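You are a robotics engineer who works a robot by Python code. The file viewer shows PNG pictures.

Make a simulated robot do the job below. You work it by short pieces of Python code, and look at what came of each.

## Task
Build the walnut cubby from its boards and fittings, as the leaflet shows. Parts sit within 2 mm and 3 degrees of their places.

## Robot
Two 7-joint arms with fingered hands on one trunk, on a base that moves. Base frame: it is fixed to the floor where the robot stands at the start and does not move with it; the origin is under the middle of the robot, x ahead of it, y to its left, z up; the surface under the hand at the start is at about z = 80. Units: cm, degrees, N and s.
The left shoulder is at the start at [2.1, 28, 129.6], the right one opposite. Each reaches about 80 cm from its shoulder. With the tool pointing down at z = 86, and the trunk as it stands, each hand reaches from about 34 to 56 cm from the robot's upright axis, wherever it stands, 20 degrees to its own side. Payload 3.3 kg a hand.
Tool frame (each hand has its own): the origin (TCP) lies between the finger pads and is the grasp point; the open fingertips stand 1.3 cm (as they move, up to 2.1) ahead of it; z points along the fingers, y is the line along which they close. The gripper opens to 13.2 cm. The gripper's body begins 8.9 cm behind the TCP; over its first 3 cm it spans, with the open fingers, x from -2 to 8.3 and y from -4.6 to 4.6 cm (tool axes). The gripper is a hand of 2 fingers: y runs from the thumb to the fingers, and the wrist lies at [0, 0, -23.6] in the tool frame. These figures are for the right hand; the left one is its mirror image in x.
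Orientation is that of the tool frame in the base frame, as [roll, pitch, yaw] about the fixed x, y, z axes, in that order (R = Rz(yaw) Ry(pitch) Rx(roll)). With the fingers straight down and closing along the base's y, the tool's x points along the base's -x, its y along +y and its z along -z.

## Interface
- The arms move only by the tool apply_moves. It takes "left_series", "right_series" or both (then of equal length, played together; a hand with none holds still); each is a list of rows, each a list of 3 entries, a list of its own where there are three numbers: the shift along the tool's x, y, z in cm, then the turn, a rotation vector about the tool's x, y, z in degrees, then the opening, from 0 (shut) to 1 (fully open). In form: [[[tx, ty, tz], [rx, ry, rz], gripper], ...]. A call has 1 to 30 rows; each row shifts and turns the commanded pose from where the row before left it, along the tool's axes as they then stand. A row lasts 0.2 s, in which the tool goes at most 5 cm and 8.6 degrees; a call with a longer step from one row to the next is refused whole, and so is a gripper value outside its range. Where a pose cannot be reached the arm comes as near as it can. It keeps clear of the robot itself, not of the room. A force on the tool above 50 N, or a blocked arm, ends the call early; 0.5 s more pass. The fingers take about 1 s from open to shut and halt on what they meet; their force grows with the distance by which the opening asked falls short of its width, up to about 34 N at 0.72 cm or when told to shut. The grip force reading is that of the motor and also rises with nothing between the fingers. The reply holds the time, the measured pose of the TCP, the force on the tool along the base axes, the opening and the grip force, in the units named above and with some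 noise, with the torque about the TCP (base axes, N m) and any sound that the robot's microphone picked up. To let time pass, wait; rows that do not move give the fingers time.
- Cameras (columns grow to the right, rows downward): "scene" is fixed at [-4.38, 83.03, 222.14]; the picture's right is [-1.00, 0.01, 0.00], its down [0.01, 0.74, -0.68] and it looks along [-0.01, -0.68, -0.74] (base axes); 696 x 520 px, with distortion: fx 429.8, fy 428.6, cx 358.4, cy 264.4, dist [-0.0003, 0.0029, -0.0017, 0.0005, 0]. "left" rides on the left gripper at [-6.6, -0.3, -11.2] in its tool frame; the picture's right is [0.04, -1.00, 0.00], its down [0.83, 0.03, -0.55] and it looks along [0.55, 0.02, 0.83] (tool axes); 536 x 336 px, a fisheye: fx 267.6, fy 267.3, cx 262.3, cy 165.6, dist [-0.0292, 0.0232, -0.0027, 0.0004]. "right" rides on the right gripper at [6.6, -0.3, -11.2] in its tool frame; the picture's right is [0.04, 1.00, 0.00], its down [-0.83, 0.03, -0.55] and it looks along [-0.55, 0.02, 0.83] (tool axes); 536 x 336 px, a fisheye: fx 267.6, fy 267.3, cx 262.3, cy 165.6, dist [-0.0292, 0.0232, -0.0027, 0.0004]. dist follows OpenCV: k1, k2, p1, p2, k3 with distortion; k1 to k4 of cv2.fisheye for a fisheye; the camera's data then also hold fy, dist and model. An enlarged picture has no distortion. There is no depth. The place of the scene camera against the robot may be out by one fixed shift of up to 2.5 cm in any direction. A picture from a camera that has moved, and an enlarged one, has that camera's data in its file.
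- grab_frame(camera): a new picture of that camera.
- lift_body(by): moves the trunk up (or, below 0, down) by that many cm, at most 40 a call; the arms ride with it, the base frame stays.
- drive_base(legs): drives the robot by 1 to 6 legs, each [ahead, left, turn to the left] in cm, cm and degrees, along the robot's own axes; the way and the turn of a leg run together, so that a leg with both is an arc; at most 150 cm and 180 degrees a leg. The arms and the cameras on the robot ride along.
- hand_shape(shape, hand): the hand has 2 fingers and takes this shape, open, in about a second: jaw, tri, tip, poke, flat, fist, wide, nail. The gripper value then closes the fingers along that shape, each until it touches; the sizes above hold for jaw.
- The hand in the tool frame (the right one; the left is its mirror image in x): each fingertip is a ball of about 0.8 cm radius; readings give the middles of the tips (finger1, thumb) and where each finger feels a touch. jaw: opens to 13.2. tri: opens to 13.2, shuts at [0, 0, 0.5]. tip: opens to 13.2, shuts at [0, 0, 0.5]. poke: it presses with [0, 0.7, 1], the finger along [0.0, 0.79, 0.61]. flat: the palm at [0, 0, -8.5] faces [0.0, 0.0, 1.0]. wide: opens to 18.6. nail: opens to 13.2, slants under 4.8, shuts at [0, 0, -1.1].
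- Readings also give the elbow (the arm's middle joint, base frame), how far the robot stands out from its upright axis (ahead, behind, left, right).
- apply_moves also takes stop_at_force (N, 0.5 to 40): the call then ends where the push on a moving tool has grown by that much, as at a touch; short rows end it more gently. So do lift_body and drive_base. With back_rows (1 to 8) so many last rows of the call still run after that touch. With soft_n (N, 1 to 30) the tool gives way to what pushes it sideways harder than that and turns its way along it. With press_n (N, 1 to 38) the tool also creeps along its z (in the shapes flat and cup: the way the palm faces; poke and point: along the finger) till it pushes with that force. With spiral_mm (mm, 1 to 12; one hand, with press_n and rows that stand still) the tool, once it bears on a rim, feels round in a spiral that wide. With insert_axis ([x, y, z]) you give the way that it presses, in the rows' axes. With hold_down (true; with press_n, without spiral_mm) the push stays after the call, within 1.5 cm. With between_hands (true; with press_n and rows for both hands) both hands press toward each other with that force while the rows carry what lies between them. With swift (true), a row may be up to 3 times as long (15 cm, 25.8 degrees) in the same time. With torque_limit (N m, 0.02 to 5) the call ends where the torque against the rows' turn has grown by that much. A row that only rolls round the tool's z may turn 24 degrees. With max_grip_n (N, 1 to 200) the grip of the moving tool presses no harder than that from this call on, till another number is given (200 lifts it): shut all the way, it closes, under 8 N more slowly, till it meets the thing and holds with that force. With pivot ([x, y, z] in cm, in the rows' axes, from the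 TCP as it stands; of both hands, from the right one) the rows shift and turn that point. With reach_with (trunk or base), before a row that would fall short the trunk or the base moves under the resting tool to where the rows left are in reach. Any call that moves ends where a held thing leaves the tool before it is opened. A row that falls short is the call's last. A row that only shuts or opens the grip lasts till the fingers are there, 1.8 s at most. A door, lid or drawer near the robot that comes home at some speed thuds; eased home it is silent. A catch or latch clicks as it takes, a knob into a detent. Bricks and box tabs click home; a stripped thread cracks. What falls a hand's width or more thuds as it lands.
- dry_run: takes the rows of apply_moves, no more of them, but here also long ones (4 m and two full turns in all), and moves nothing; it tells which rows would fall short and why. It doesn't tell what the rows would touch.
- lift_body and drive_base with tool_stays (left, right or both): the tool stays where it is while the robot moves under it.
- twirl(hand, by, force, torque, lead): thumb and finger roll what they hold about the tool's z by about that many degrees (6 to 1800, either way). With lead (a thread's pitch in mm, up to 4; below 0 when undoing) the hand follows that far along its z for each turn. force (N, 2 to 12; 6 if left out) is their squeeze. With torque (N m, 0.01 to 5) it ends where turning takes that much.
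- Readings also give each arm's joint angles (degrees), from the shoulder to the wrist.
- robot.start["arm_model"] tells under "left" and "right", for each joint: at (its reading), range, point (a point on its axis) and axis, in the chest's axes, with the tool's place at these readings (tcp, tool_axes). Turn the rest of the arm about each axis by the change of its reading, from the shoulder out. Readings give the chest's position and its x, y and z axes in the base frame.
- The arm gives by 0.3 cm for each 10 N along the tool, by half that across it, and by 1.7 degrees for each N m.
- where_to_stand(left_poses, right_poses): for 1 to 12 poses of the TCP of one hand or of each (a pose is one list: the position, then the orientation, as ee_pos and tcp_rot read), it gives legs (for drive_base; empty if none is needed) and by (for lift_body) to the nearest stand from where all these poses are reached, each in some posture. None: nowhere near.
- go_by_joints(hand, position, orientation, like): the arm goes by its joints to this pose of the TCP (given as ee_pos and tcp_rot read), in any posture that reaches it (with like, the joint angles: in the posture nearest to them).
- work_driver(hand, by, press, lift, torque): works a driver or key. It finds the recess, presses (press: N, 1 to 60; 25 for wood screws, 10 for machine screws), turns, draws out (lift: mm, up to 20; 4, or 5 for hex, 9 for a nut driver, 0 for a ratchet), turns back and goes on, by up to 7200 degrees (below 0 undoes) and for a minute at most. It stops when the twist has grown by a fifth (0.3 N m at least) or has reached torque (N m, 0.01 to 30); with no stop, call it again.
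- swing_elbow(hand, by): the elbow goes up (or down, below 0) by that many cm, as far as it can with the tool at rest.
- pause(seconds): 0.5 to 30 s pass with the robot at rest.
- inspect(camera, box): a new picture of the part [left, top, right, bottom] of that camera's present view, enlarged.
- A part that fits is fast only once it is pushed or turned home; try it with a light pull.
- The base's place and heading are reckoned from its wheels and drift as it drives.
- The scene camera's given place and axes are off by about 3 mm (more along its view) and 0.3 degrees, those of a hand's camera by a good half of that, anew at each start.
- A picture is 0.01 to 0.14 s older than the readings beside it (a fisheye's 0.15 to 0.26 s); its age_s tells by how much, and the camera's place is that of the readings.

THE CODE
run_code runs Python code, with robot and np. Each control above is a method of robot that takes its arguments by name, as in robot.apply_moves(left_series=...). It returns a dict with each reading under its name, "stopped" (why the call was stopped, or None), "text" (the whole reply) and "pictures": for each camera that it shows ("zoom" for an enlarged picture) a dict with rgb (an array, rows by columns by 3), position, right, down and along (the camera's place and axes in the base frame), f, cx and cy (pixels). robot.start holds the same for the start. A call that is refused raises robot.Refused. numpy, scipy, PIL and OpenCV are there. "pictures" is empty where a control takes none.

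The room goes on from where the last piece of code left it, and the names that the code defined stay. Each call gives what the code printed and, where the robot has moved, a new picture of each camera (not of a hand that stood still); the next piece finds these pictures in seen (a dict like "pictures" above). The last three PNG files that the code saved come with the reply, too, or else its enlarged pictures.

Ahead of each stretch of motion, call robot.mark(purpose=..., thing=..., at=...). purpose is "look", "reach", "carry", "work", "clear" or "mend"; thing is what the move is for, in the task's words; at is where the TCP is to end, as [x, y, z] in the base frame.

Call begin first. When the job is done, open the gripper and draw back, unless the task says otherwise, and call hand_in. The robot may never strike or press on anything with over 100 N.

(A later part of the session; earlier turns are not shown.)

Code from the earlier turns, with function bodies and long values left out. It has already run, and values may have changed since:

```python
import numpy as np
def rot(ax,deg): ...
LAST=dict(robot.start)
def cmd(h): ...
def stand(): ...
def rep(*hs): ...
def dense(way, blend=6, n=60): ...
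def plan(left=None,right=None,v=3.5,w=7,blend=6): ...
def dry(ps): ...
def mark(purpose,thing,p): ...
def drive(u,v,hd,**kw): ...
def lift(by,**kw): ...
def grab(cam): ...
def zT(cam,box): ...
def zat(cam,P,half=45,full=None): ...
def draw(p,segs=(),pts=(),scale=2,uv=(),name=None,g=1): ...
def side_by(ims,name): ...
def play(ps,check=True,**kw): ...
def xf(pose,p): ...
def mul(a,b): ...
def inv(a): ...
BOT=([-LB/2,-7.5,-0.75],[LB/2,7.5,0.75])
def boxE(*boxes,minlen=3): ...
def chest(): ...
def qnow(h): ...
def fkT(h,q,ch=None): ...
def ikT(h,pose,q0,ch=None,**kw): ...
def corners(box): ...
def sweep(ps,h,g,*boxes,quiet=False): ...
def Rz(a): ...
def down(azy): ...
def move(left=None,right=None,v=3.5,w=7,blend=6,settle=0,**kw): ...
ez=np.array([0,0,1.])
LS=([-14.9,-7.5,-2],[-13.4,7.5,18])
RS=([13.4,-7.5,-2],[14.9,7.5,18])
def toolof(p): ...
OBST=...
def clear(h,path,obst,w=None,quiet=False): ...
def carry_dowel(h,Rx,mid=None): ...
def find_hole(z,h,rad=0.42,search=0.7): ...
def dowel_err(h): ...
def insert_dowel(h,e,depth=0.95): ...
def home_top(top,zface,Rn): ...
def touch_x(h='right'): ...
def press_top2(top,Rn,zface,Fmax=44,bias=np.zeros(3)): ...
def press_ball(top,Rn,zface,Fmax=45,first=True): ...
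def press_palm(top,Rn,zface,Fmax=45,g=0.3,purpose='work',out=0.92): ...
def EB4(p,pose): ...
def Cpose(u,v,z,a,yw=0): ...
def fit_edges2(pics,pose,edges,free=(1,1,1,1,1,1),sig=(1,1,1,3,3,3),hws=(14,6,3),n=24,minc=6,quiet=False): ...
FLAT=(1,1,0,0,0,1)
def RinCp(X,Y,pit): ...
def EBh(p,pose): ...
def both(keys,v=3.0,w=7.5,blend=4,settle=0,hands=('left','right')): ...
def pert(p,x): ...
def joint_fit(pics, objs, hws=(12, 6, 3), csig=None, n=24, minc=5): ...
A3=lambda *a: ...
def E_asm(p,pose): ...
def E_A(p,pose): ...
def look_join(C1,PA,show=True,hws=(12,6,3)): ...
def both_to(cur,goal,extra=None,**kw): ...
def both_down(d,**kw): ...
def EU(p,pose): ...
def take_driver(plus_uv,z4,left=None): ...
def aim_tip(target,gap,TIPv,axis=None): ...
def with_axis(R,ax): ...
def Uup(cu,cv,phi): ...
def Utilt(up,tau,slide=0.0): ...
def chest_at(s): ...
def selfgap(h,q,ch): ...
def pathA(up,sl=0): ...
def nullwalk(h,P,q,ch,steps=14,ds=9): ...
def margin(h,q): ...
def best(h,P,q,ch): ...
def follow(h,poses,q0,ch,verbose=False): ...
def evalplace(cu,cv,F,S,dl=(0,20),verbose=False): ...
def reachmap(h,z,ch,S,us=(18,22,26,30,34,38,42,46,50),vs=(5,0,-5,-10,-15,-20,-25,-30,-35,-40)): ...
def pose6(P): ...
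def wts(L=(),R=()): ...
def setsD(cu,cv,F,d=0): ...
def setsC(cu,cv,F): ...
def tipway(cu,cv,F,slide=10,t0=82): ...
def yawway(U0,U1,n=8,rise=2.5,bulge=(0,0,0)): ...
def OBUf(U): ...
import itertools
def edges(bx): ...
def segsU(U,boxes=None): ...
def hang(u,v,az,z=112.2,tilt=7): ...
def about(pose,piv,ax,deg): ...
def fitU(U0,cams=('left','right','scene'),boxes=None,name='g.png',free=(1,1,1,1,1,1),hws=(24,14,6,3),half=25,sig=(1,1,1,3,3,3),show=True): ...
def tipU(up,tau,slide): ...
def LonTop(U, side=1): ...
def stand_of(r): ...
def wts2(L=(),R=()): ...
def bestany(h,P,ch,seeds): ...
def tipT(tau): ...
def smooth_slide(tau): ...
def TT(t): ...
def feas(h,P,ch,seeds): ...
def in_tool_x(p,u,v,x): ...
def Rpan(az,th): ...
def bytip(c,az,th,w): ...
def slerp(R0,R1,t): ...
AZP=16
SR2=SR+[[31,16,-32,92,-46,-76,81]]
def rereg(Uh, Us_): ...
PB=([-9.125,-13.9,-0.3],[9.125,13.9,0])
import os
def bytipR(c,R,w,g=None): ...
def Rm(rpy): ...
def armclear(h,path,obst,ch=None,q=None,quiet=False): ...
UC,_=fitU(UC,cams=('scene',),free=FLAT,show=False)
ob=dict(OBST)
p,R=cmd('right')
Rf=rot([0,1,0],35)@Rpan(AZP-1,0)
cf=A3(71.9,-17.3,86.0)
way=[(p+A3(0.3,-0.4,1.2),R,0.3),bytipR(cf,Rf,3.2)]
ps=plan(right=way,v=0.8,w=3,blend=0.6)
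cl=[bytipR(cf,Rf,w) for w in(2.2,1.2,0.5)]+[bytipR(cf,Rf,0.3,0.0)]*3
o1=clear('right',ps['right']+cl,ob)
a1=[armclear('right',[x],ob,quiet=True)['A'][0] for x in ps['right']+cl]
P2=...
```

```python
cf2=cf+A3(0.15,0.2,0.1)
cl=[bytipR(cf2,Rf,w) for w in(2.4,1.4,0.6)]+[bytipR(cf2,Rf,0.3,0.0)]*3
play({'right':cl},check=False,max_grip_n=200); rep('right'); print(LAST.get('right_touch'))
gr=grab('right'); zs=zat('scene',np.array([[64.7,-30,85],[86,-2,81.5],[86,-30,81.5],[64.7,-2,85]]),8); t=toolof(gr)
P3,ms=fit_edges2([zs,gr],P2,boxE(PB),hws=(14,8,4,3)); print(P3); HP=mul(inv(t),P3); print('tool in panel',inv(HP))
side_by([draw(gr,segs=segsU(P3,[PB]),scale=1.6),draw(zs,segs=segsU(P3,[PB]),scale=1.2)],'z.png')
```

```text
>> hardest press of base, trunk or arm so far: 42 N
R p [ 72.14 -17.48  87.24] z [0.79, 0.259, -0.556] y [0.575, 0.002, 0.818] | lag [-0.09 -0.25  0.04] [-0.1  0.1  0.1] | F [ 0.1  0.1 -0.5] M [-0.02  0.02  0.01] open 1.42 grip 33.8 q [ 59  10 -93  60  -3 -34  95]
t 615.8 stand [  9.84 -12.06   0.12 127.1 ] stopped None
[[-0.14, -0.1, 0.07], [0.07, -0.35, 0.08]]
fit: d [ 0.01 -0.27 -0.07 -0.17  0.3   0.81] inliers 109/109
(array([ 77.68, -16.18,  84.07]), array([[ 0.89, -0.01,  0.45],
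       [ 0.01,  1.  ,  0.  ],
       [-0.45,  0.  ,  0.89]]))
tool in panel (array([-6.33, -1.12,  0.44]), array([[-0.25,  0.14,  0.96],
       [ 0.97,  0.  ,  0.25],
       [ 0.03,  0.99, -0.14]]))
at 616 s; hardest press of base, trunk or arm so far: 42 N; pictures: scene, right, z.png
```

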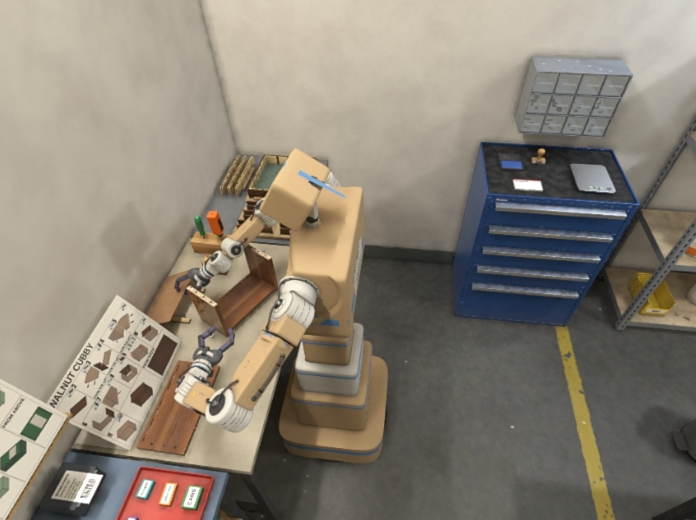

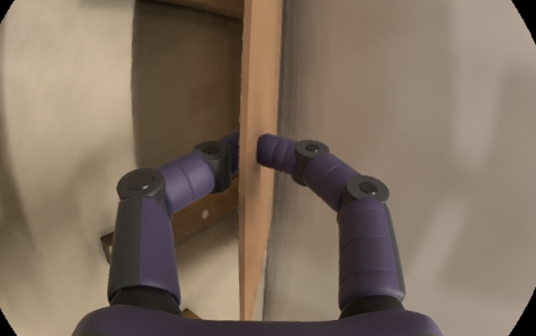

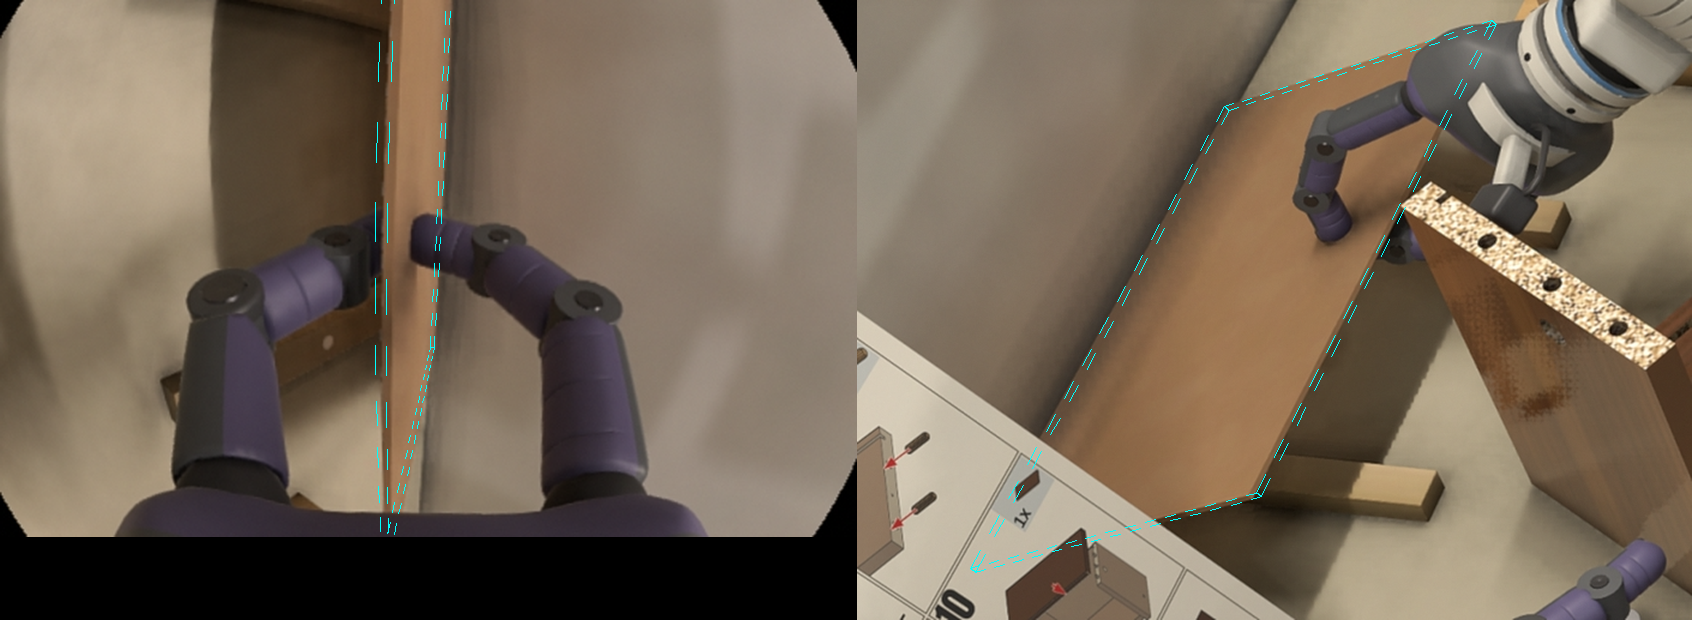

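```python
HG=14.5
HPi=inv((A3(-6.33,-1.12,-0.15),Rpan(HG,0)))   # ideal: panel in tool
def Ral(al): return rot([0,1,0],al)@Rpan(HG,0)
p,R=cmd('right')
way=[(A3(71.6,-17.5,91),Ral(36),0),(A3(70,-17.8,101),Ral(45),0),(A3(66,-18.3,113),Ral(55),0),(A3(60,-19.5,118),Ral(68),0)]
ps=plan(right=way,v=2.8,w=5,blend=3); dry(ps); clear('right',ps['right'],ob); armclear('right',ps['right'],ob); C=sweep(ps,'right',HPi,PB)
def boxgap(ps,h,g,box,obst,n=7):
    lo,hi=np.array(box[0]),np.array(box[1]); Gd=np.array(list(itertools.product(*[np.linspace(lo[k],hi[k],n if hi[k]-lo[k]>3 else 2) for k in range(3)]))); out={}
    for i,(p,R,_) in enumerate(ps[h]):
        o=mul((p,R),g); X=Gd@o[1].T+o[0]
        for k,(pose,(l,u)) in obst.items():
            Y=(X-pose[0])@pose[1]; d=np.linalg.norm(np.maximum(np.maximum(np.array(l)-Y,Y-np.array(u)),0),axis=1).min()
            if k not in out or d<out[k][0]: out[k]=(round(float(d),1),i)
    print('held',{k:v for k,v in out.items() if v[0]<6}); return out
boxgap(ps,'right',HPi,PB,ob,n=15)
def panel_in(U,flip,zb):  # panel pose upright in the groove plane, lower edge at cubby height zb
    X,Y,Z=U[1].T; n=-Y if flip else Y; x=-Z; R_=np.c_[x,np.cross(n,x),n]
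    return (xf(U,[0,6.415,zb+9.125])+n*0.15,R_)
w,q=follow('right',[x[:2] for x in ps['right'][::3]],qnow('right'),chest()); print(w,q.round())
for flip in(0,1):
    T_=[mul(panel_in(UC,flip,zb),inv(HPi)) for zb in(21,18,9,0.25)]
    top=(A3(54,-21,119),Ral(90)); yaws=np.linspace(0,151.5 if flip else -28.5,7)
    path=[top]+[(top[0]+(T_[0][0]-top[0])*k/6,Rz(y)@top[1]) for k,y in enumerate(yaws)][1:]+T_
    print('flip',flip); follow('right',path,q,chest(),verbose=True)
```

```text
dry(15): every row is in reach
right fingertips at the last pose, as now bent (base frame): [[57.7, -27.9, 118.3], [56.7, -27.7, 117.6]]
right {'B': (1.1, 0, [6.6, -0.3, -11.4])}
right arm {'B': (7.7, 0), 'A': (1.7, 0)}
sweep lo [ 58.81 -32.28  78.97] hi [ 84.87  -2.17 120.65] leaf -16.7
held {'holder': (5.4, 0), 'table': (0.0, 0), 'B': (5.1, 14)}
[ 0.  12.  13.7] [119.  14. -99.  82. -68.   8. 160.]
flip 0
    [ 54. -21. 119.] [ 131    7 -115   70  -70   51  157] e0.0 m13 gap11.8
    [ 53.9 -21.3 118.9] [ 130    9 -113   72  -71   47  163] e0.0 m9 gap12.5
    [ 53.9 -21.7 118.8] [ 127   11 -106   73  -78   41  165] e0.0 m6 gap13.3
    [ 53.8 -22.  118.8] [ 127   13 -104   75  -78   39  171] e0.0 m0 gap13.9
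    [ 53.7 -22.4 118.7] [123  14 -96  75 -84  32 172] e1.1 m0 gap14.6
    [ 53.6 -22.7 118.6] [122  15 -92  77 -84  29 172] e3.7 m0 gap14.9
    [ 53.6 -23.1 118.5] [120  16 -89  79 -84  25 172] e6.3 m0 gap15.1
    [ 53.6 -23.1 118.5] [120  16 -89  79 -84  25 172] e6.4 m0 gap15.1
    [ 53.6 -23.1 115.5] [114  18 -85  83 -84  19 172] e7.1 m0 gap16.2
    [ 53.6 -23.1 106.5] [ 98  20 -78  90 -84   4 172] e7.1 m0 gap17.8
    [ 53.6 -23.1  97.8] [ 82  20 -74  87 -84 -11 172] e4.5 m0 gap18.0
flip 1
    [ 54. -21. 119.] [ 131    7 -115   70  -70   51  157] e0.0 m13 gap11.8
    [ 54.1 -21.  118.9] [ 131   -2 -130   58  -67   68  127] e0.0 m16 gap9.0
    [ 54.2 -21.  118.8] [ 133   -9 -147   54  -46   84  114] e0.1 m0 gap7.1
    [ 54.3 -21.  118.8] [ 132  -13 -147   51  -25   92  105] e6.9 m0 gap6.1
    [ 54.4 -21.1 118.7] [ 133  -16 -147   49  -10   95   93] e10.8 m0 gap5.4
    [ 54.5 -21.1 118.6] [ 135  -21 -147   50   -9   95   69] e13.2 m0 gap4.3
    [ 54.6 -21.1 118.5] [ 139  -23 -147   53  -22   91   33] e13.0 m0 gap3.4
    [ 54.6 -21.1 118.5] [ 139  -23 -147   53  -22   91   33] e13.0 m0 gap3.4
    [ 54.6 -21.1 115.5] [ 135  -23 -147   53  -32   87   26] e11.4 m0 gap3.8
    [ 54.6 -21.1 106.5] [ 121  -23 -147   50  -52   73   14] e6.3 m0 gap6.8
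    [ 54.6 -21.1  97.8] [ 106  -23 -147   42  -59   62   10] e4.3 m0 gap9.0
at 616 s; hardest press of base, trunk or arm so far: 42 N; pictures: scene
```

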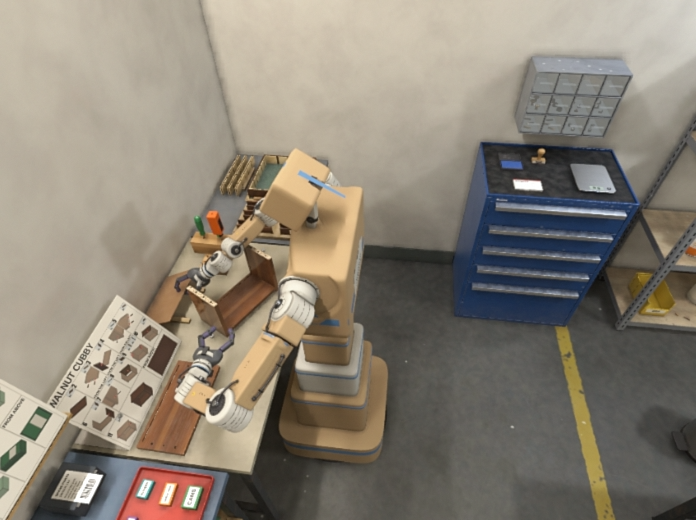

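```python
ps=plan(right=way[:3],v=2.8,w=5,blend=3)
mark('carry','back panel',way[2][0]); play(ps); rep('right'); print(LAST.get('right_touch'))
gr=grab('right'); t=toolof(gr); P0=mul(t,HPi); C=np.array([xf(P0,c) for c in corners(PB)])
zs=zat('scene',C,10); zl=zat('left',C,15)
P4,ms=fit_edges2([zs,zl,gr],P0,boxE(PB),hws=(24,12,5,3)); print('tool in panel',mul(inv(P4),t))
side_by([draw(zl,segs=segsU(P4,[PB]),scale=1.3),draw(zs,segs=segsU(P4,[PB]),scale=1.2)],'z.png')
```

```text
>> hardest press of base, trunk or arm so far: 42 N
R p [ 65.93 -18.46 112.81] z [0.554, 0.247, -0.795] y [0.821, 0.0, 0.571] | lag [-0.07 -0.16 -0.19] [-0.2  0.2 -0.1] | F [-0.6 -0.1 -1.7] M [-0.03  0.01 -0.02] open 1.33 grip 33.9 q [ 94  12 -68  78 -83 -26 145]
t 618.7 stand [  9.84 -12.06   0.12 127.56] stopped None
[[0.02, -0.12, -0.05], [0.01, -0.38, 0.14]]
fit: d [ 0.15 -0.26 -0.71 -2.58  1.17 -0.76] inliers 116/122
tool in panel (array([-6.95, -1.17, -0.02]), array([[-0.29, -0.02,  0.96],
       [ 0.96, -0.02,  0.29],
       [ 0.01,  1.  ,  0.02]]))
at 619 s; hardest press of base, trunk or arm so far: 42 N; pictures: scene, right, z.png
```

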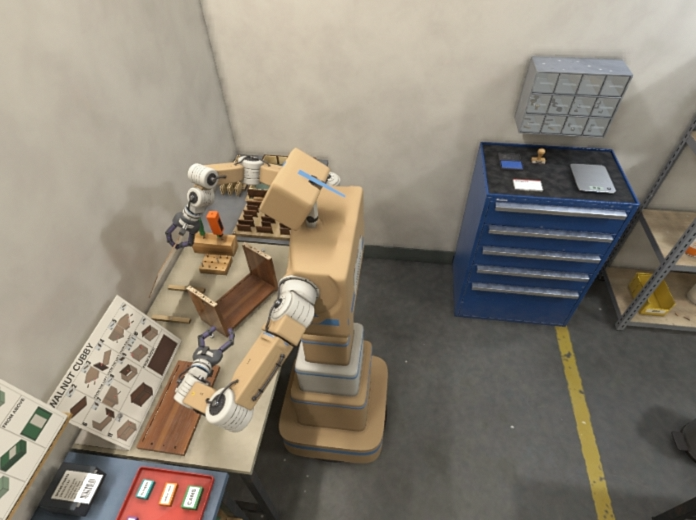

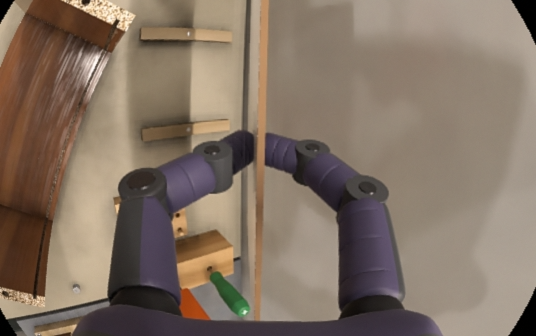

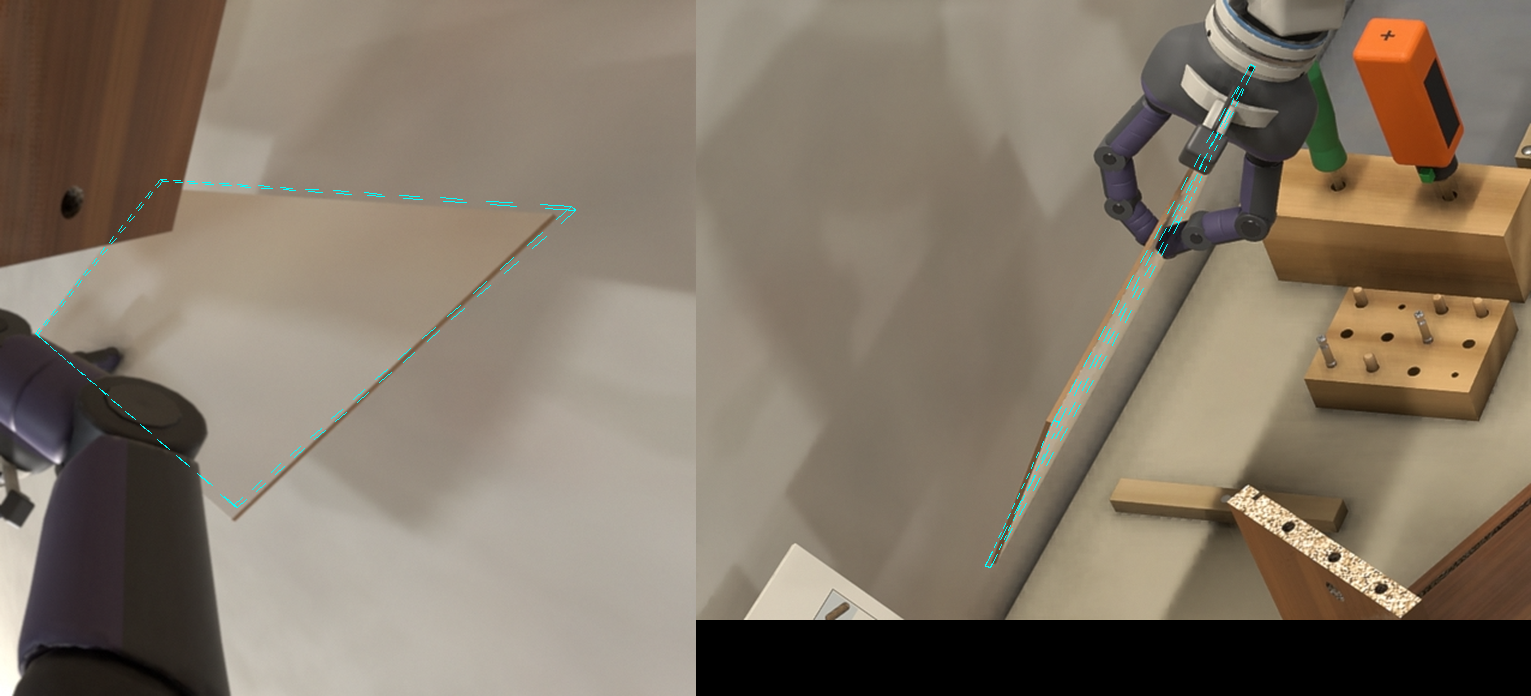

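```python
z=zT('scene',[60,340,180,450]); draw(z,scale=2,name='a.png')
print([f for f in os.listdir('.') if not f[0].isdigit()][:80]); print(len(os.listdir('.')))
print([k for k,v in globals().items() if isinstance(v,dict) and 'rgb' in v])
```

```text
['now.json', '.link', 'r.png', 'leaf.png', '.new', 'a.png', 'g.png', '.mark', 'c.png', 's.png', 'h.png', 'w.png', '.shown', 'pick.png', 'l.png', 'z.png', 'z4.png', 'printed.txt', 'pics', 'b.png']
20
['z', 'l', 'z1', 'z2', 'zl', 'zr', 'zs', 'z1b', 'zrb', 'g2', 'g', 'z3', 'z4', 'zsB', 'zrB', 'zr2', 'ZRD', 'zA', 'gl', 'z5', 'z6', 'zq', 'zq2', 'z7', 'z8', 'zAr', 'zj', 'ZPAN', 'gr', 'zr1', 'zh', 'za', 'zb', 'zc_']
at 619 s; hardest press of base, trunk or arm so far: 42 N; pictures: a.png
```

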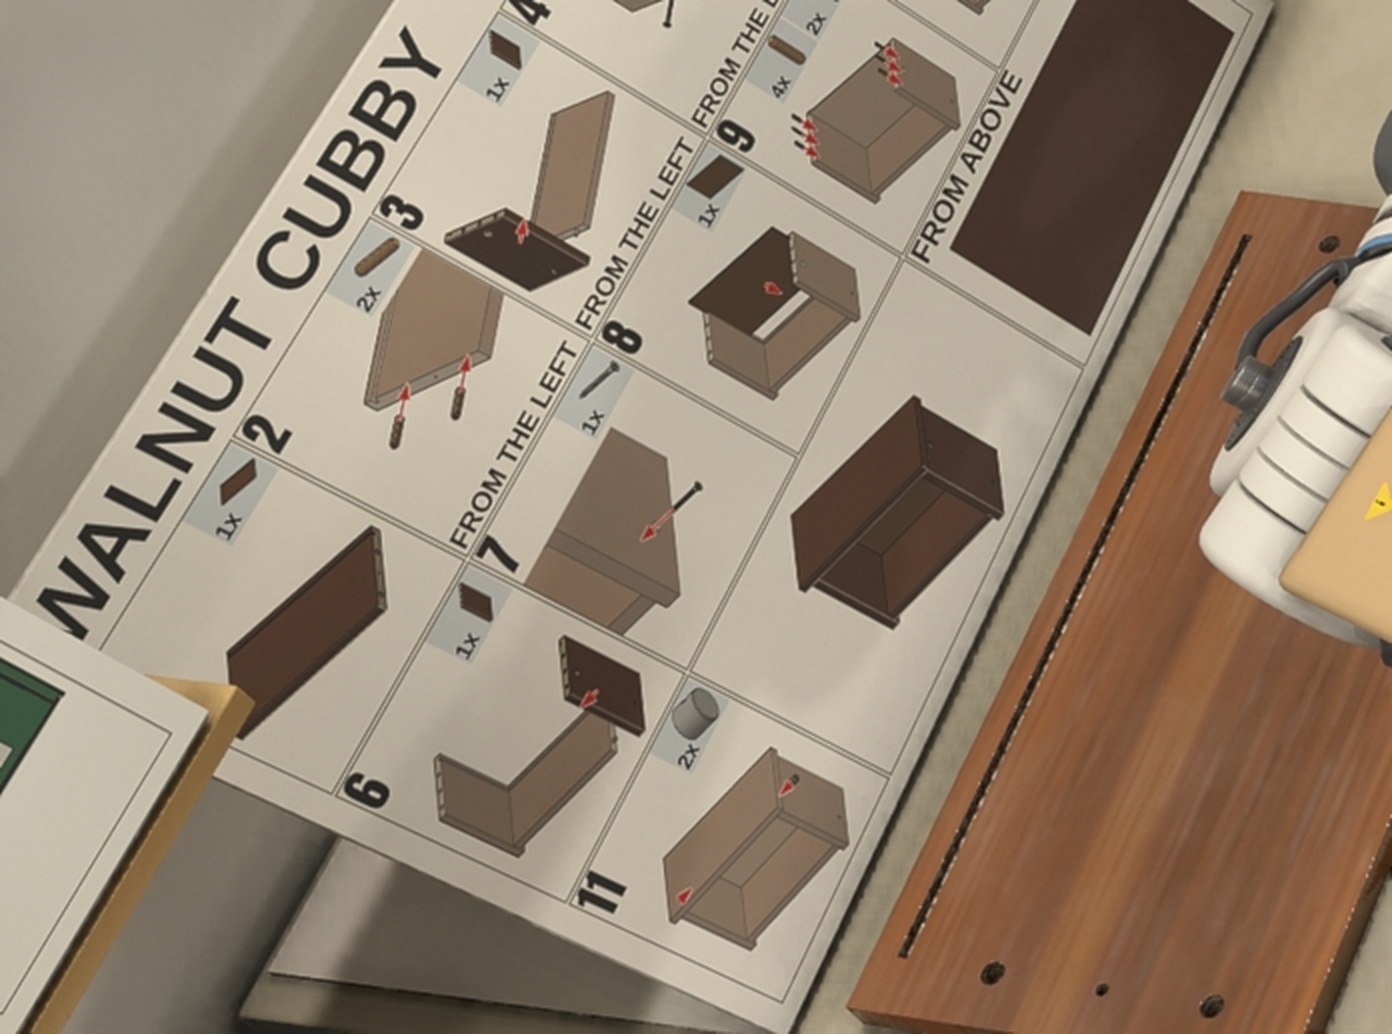

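View /workdir/runs/start0/leaf.png

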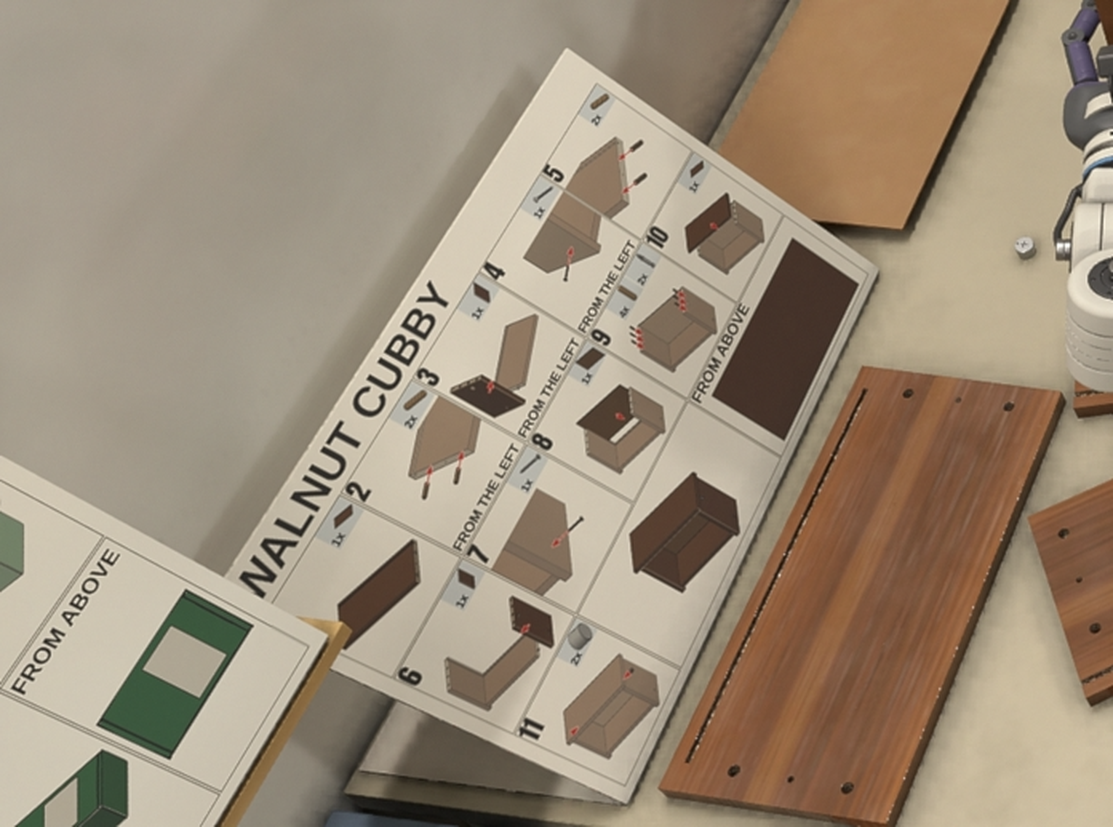

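```python
z1=zT('scene',[118,348,142,380]); z2=zT('scene',[124,378,152,408])
side_by([draw(z1,scale=1.3,g=0.75),draw(z2,scale=1.3,g=0.75)],'a.png')
zl=zat('left',C,5); draw(zl,scale=1.6,name='b.png'); grab('left'); 
```

```text
at 619 s; hardest press of base, trunk or arm so far: 42 N; pictures: a.png, b.png
```

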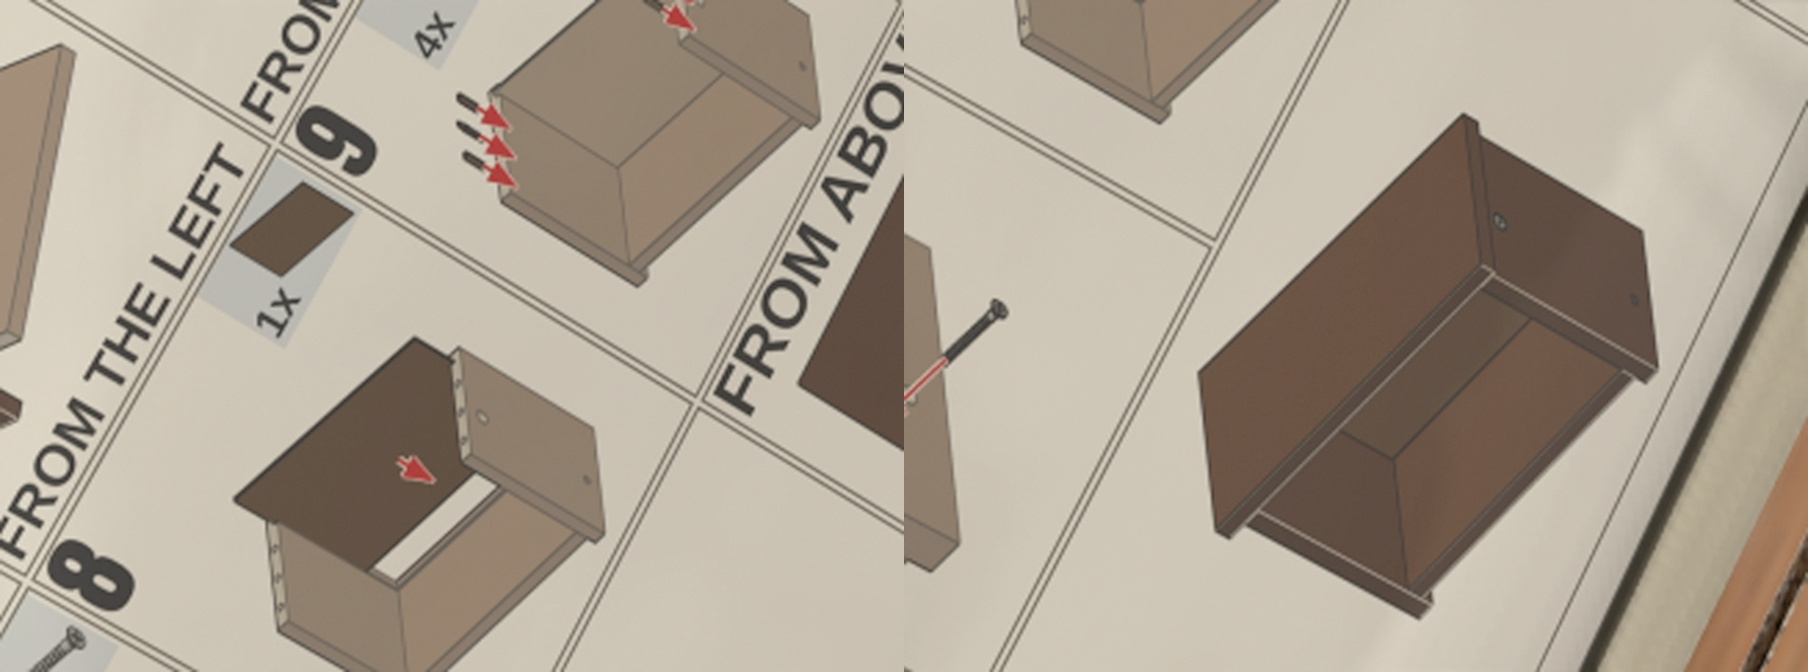

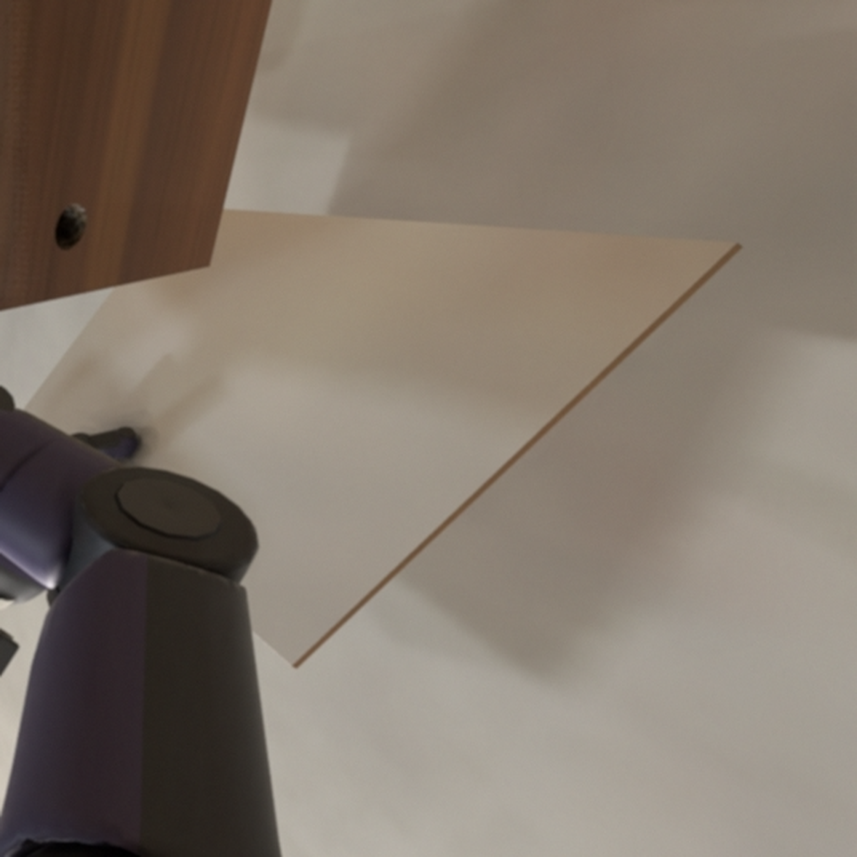

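```python
t=toolof(grab('right'))
HPi=inv((A3(-6.6,-1.17,-0.15),Rpan(16,0)))
T_=[mul(panel_in(UC,1,zb),inv(HPi)) for zb in(21,18,9,0.25)]
print([wts2(R=T_)])
res=[]
for s in [(9.84,-12.06,0.1),(10.9,-12,15),(10.9,-8,8),(10.9,-8,15),(10.9,-14,22)]:
    for z_ in(127.3,133,139,145):
        ch=chest_at(s+(z_,)); m=[feas('right',P,ch,[[135,0,-135,60,-40,75,30],[110,45,-130,70,-70,25,0]]) for P in T_]; print(s,z_,m)
```

```text
[array([  9.8,  -4.6,  15.1, 127.6])]
(9.84, -12.06, 0.1) 127.3 [-9, -9, -9, -9]
(9.84, -12.06, 0.1) 133 [-9, -9, -9, -9]
(9.84, -12.06, 0.1) 139 [-9, -9, -9, -9]
(9.84, -12.06, 0.1) 145 [-9, -9, -9, -9]
(10.9, -12, 15) 127.3 [-9, 3, 11, 11]
(10.9, -12, 15) 133 [5, 9, 11, 13]
(10.9, -12, 15) 139 [11, 11, 12, 14]
(10.9, -12, 15) 145 [11, 11, 13, 13]
(10.9, -8, 8) 127.3 [-9, -9, 10, 10]
(10.9, -8, 8) 133 [4, 6, 10, 11]
(10.9, -8, 8) 139 [9, 10, 10, 12]
(10.9, -8, 8) 145 [10, 10, 12, 7]
(10.9, -8, 15) 127.3 [-9, 4, 10, 11]
(10.9, -8, 15) 133 [8, 9, 11, 13]
(10.9, -8, 15) 139 [10, 10, 12, 15]
(10.9, -8, 15) 145 [11, 11, 14, 17]
(10.9, -14, 22) 127.3 [-9, 5, 11, 12]
(10.9, -14, 22) 133 [9, 10, 11, 14]
(10.9, -14, 22) 139 [10, 11, 13, 16]
(10.9, -14, 22) 145 [11, 12, 15, 18]
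at 619 s; hardest press of base, trunk or arm so far: 42 N; pictures: scene
```

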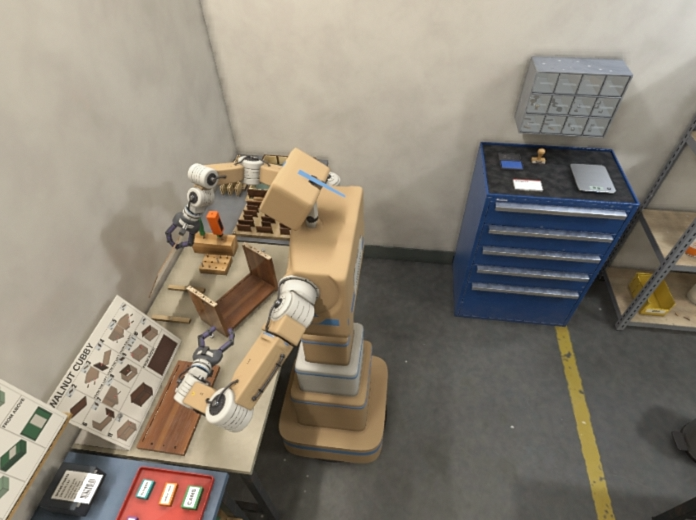

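```python
z1=zT('scene',[260,290,390,420]); gl=zT('left',[0,0,170,170])
s=stand(); Rb=Rz(s[2]); 
def body(hx,hy,z): 
    c=[A3(s[0],s[1],z)+Rb@A3(a*hx,b*hy,0) for a,b in((1,1),(1,-1),(-1,-1),(-1,1))]; return [(c[i],c[(i+1)%4]) for i in range(4)]
S_=body(11,11,75)+body(13,13,55)+[(A3(25.4,-55,80.05),A3(25.6,44.6,80.05))]
side_by([draw(z1,segs=S_,scale=1.4),draw(gl,segs=S_,scale=1.6)],'a.png')
```

```text
at 619 s; hardest press of base, trunk or arm so far: 42 N; pictures: a.png
```

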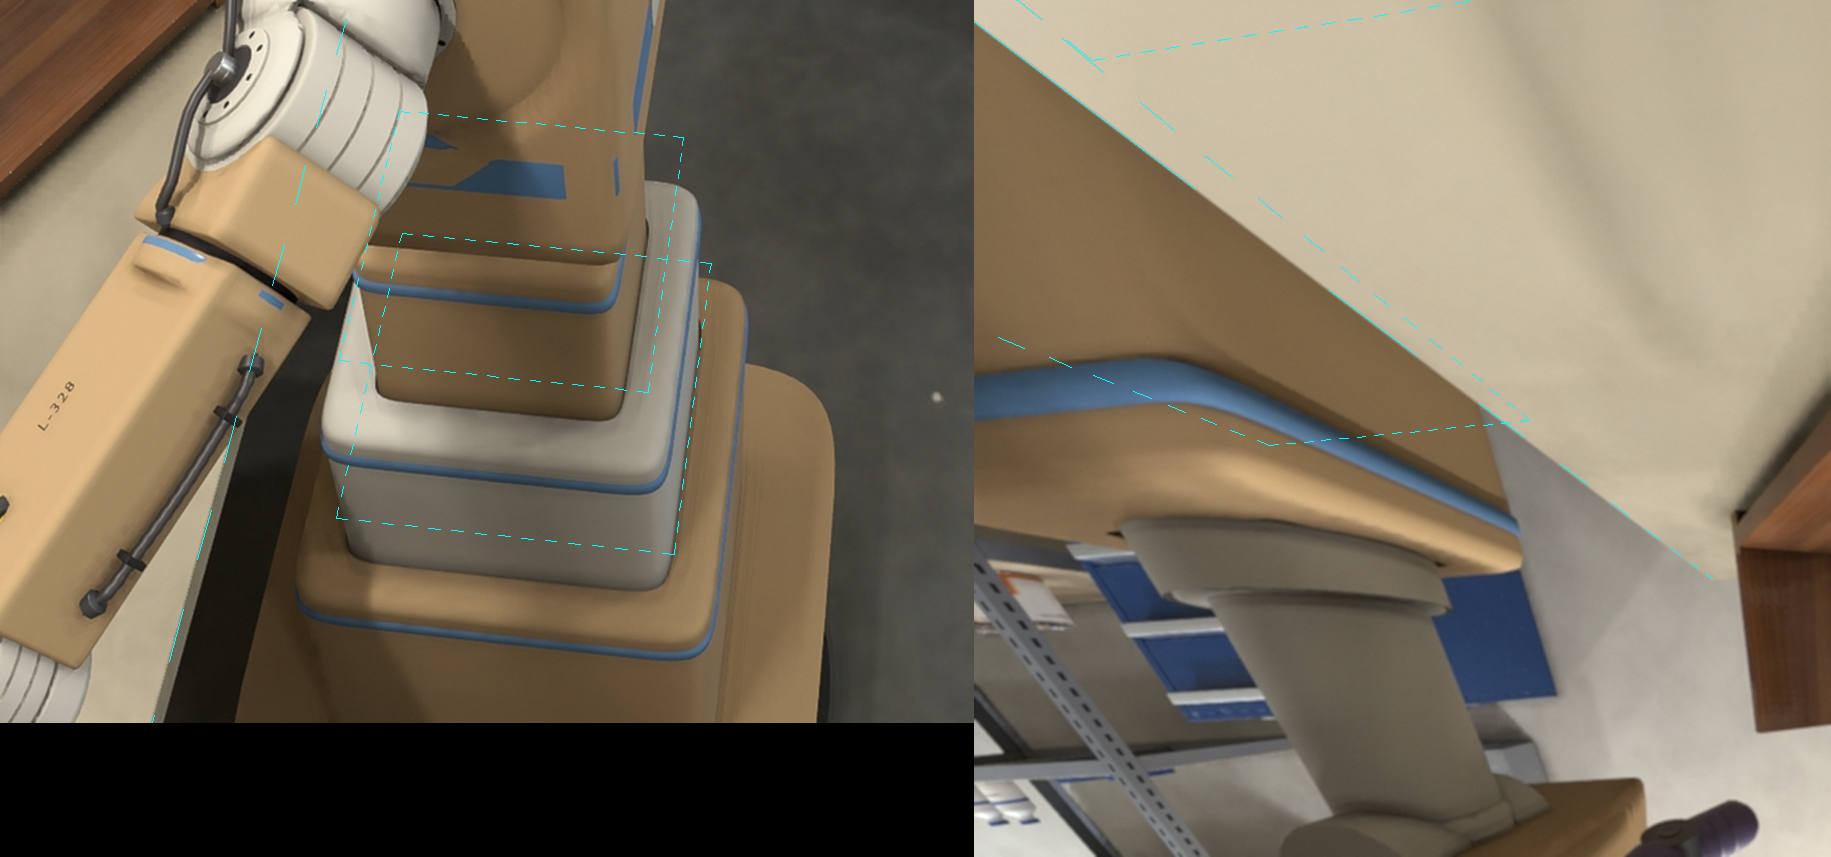

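```python
PS={'B1i':(xf(UC,[-14.15,-5,21.5]),down(62)),'B1p':(xf(UC,[-14.15,-5,9.5]),down(62)),'B2i':(xf(UC,[-14.15,3,21.5]),down(62)),'B2p':(xf(UC,[-14.15,3,9.5]),down(62)),'d22':(A3(67.23,-35.39,84.4),down(135)),'d30':(A3(70.26,-41.42,84.4),down(45)),'d10':(A3(64.23,-41.42,84.4),down(90))}
for s in [(10.3,-13.5,20),(10.3,-12,20),(10.3,-13,24),(10.6,-11,18)]:
    for z_ in(127.3,130,133):
        ch=chest_at(s+(z_,)); m=[feas('right',P,ch,[[135,0,-135,60,-40,75,30],[110,45,-130,70,-70,25,0]]) for P in T_]; print(s,z_,m,[feas('right',P,ch,SR2) for P in PS.values()])
```

```text
(10.3, -13.5, 20) 127.3 [-9, 2, 10, 12] [16, 15, 19, 18, 23, 21, 24]
(10.3, -13.5, 20) 130 [2, 7, 11, 12] [16, 14, 19, 18, 25, 15, 26]
(10.3, -13.5, 20) 133 [7, 10, 11, 13] [16, 13, 18, 16, 28, 2, 28]
(10.3, -12, 20) 127.3 [-9, 3, 10, 12] [19, 18, 19, 20, 23, 22, 24]
(10.3, -12, 20) 130 [3, 8, 10, 13] [19, 18, 19, 21, 25, 15, 26]
(10.3, -12, 20) 133 [8, 9, 11, 13] [19, 17, 19, 20, 28, 2, 28]
(10.3, -13, 24) 127.3 [0, 6, 10, 12] [21, 20, 19, 21, 23, 24, 25]
(10.3, -13, 24) 130 [5, 8, 10, 13] [21, 20, 19, 22, 25, 24, 27]
(10.3, -13, 24) 133 [8, 9, 11, 14] [21, 20, 19, 24, 28, 22, 29]
(10.6, -11, 18) 127.3 [-9, 3, 10, 12] [18, 17, 19, 20, 23, 15, 24]
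(10.6, -11, 18) 130 [3, 8, 10, 12] [18, 17, 19, 20, 25, 6, 26]
(10.6, -11, 18) 133 [8, 9, 11, 13] [18, 16, 19, 19, 27, 29, 28]
at 619 s; hardest press of base, trunk or arm so far: 42 N; pictures: none, as the robot has not moved
```

```python
S1b=(10.3,-12.5,22); HG=16
def Rv(y,al=90): return Rz(y)@rot([0,1,0],al)@Rpan(HG,0)
p,R=cmd('right'); p5=p+ez*4.7
way1=[(A3(60,-20,119.3),Rv(12,70),0),(A3(53,-22,119.6),Rv(45,88),0),(A3(51.5,-22.5,119.6),Rv(68),0)]
d,_=dense([(p5,R,0)]+way1,3); P1_=[x[:2] for x in d[::max(1,len(d)//10)]]+[way1[-1][:2]]
s0=stand(); ch=chest_at(s0[:3]+(132.2,)); w,q=follow('right',P1_,qnow('right'),ch); print(w,q.round())
for t_ in(0.33,0.66,1):
    s=np.array(s0[:3])*(1-t_)+np.array(S1b)*t_; w,q=follow('right',[way1[-1][:2]],q,chest_at(tuple(s)+(132.2,))); print(t_,w,q.round())
P2_=[(way1[-1][0]+(T_[0][0]-way1[-1][0])*k/5,Rv(68+(151.3-68)*k/5)) for k in range(1,6)]+T_
follow('right',P2_,q,chest_at(S1b+(132.2,)),verbose=True)
boxgap({'right':[x+(0,) for x in P1_+P2_[:5]]},'right',HPi,PB,ob,n=15)
```

```text
[0.  5.2 7.7] [ 127.  -10. -142.   54.  -68.   78.   80.]
0.33 [ 0.  15.5 11.8] [ 131.    6. -132.   72.  -68.   65.   90.]
0.66 [ 0.  16.7 16. ] [ 135.   19. -130.   88.  -65.   58.  101.]
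1 [ 0.  15.6 19. ] [ 139.   32. -129.  100.  -68.   53.  107.]
    [ 52.1 -22.2 119.4] [ 138   24 -134   94  -68   57   88] e0.0 m13 gap17.4
    [ 52.8 -21.9 119.3] [ 136   18 -134   88  -74   58   66] e0.0 m9 gap15.8
    [ 53.4 -21.6 119.1] [ 136   12 -138   84  -75   60   48] e0.0 m9 gap13.7
    [ 54.  -21.3 118.9] [ 136    8 -139   83  -75   60   31] e0.0 m7 gap12.1
    [ 54.6 -21.1 118.8] [ 136    5 -139   83  -76   57   16] e0.0 m7 gap11.2
    [ 54.6 -21.1 118.8] [ 136    5 -139   83  -76   57   16] e0.0 m7 gap11.2
    [ 54.6 -21.1 115.8] [ 131    8 -136   85  -75   51   20] e0.0 m8 gap12.4
    [ 54.6 -21.1 106.8] [ 120   10 -135   88  -68   38   28] e0.0 m12 gap15.0
    [ 54.6 -21.1  98. ] [ 105   11 -131   83  -68   27   27] e0.0 m15 gap16.8
held {'B': (3.0, 16), 'A': (3.0, 16)}
at 619 s; hardest press of base, trunk or arm so far: 42 N; pictures: none, as the robot has not moved
```

```python
mark('carry','back panel',T_[0][0])
lift(4.7); rep('right')
r=move(right=way1,v=3,w=6,blend=3); rep('right')
if not r['stopped']:
    r=drive(*S1b,tool_stays='right'); rep()
```

```text
>> hardest press of base, trunk or arm so far: 42 N
R p [ 66.07 -18.4  117.62] z [0.551, 0.25, -0.796] y [0.822, 0.001, 0.57] | lag [0. 0. 0.] [0. 0. 0.] | F [ 0.1 -0.9 -1.5] M [ 0.02  0.03 -0.02] open 1.32 grip 33.9 q [ 93  12 -66  76 -84 -26 144]
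t 619.9 stand [  9.84 -12.06   0.12 131.96] stopped None
>> hardest press of base, trunk or arm so far: 42 N
R p [ 51.34 -22.53 119.64] z [-0.254, 0.108, -0.961] y [0.374, 0.927, 0.005] | lag [-0.16 -0.03  0.04] [ 0.3 -0.1  0. ] | F [ 0.1  0.1 -0.6] M [ 0.   -0.02  0.  ] open 1.32 grip 34.0 q [ 129   -7 -138   60  -66   75   84]
t 624.3 stand [  9.84 -12.06   0.12 132.05] stopped None
>> hardest press of base, trunk or arm so far: 42 N
L p [ 34.52  16.94 103.43] z [0.347, -0.923, -0.17] y [-0.937, -0.349, -0.014] | lag [0. 0. 0.] [0. 0. 0.] | F [-0.5 -0.7  0.5] M [0.01 0.   0.02] open 4.25 grip 0.2 q [ 42  61 -67  93 -33  52 -58]
R p [ 51.32 -22.59 119.67] z [-0.25, 0.103, -0.963] y [0.375, 0.927, 0.002] | lag [0. 0. 0.] [0. 0. 0.] | F [-0.4  0.6 -1. ] M [ 0.   -0.01 -0.01] open 1.24 grip 34.1 q [ 135   35 -120  101  -76   50  107]
t 627.8 stand [ 10.78 -12.4   22.22 132.06] stopped None
at 628 s; hardest press of base, trunk or arm so far: 42 N; pictures: scene, right, left
```

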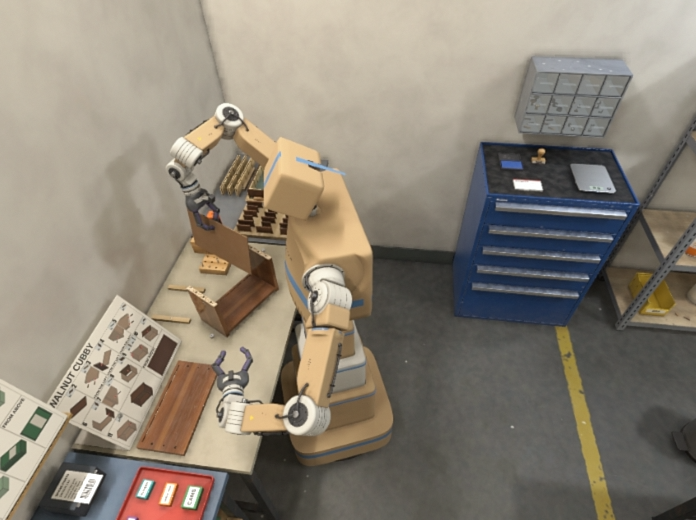

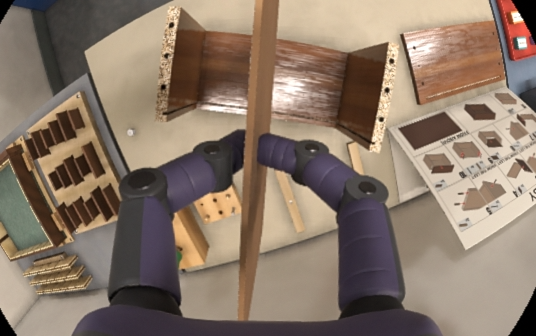

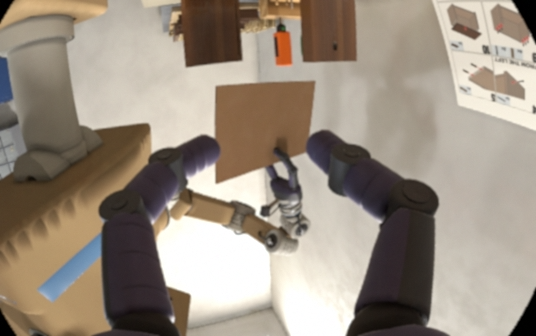

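```python
UC,_=fitU(UC,cams=('scene',),free=FLAT,show=False)
zA=zT('right',[130,0,250,125]); zB=zT('right',[320,35,440,155]); zl=zT('left',[170,0,370,190])
Ur,ms=fit_edges2([zA,zB],UC,boxE(BOT,LS,RS),free=(1,1,1,0,0,1),hws=(30,14,6,3)); Ulf,msl=fit_edges2([zl],UC,boxE(BOT,LS,RS),free=(1,1,1,0,0,1),hws=(30,14,6,3))
GR=lambda s:[(A3(s*13.4,6.2,18),A3(s*14.0,6.2,18)),(A3(s*14.0,6.2,18),A3(s*14.0,6.63,18)),(A3(s*14.0,6.63,18),A3(s*13.4,6.63,18))]
def segsG(U): return [(xf(U,a),xf(U,b)) for s in(1,-1) for a,b in GR(s)]
hp=lambda U:[xf(U,[x,y,18]) for x in(14.15,-14.15) for y in(-5,-1,3)]
side_by([draw(zA,segs=segsU(Ur),pts=hp(Ur),scale=1.5),draw(zB,segs=segsU(Ur),pts=hp(Ur),scale=1.5)],'a.png')
gA=zat('right',[xf(Ur,[14,6.4,18])],14); gB=zat('right',[xf(Ur,[-14,6.4,18])],14)
side_by([draw(x,pts=[xf(Ur,[s*a,b,18]) for s in(1,-1) for a in(13.4,14.0) for b in(6.2,6.63)],scale=1.5) for x in(gA,gB)],'b.png')
```

```text
fit: d [-0.   -0.08  0.    0.    0.    0.12] inliers 236/237
fit: d [-0.09  0.29 -0.18  0.    0.    0.11] inliers 211/215
fit: d [ 0.02  0.37 -0.15  0.    0.    0.43] inliers 137/141
at 628 s; hardest press of base, trunk or arm so far: 42 N; pictures: a.png, b.png
```

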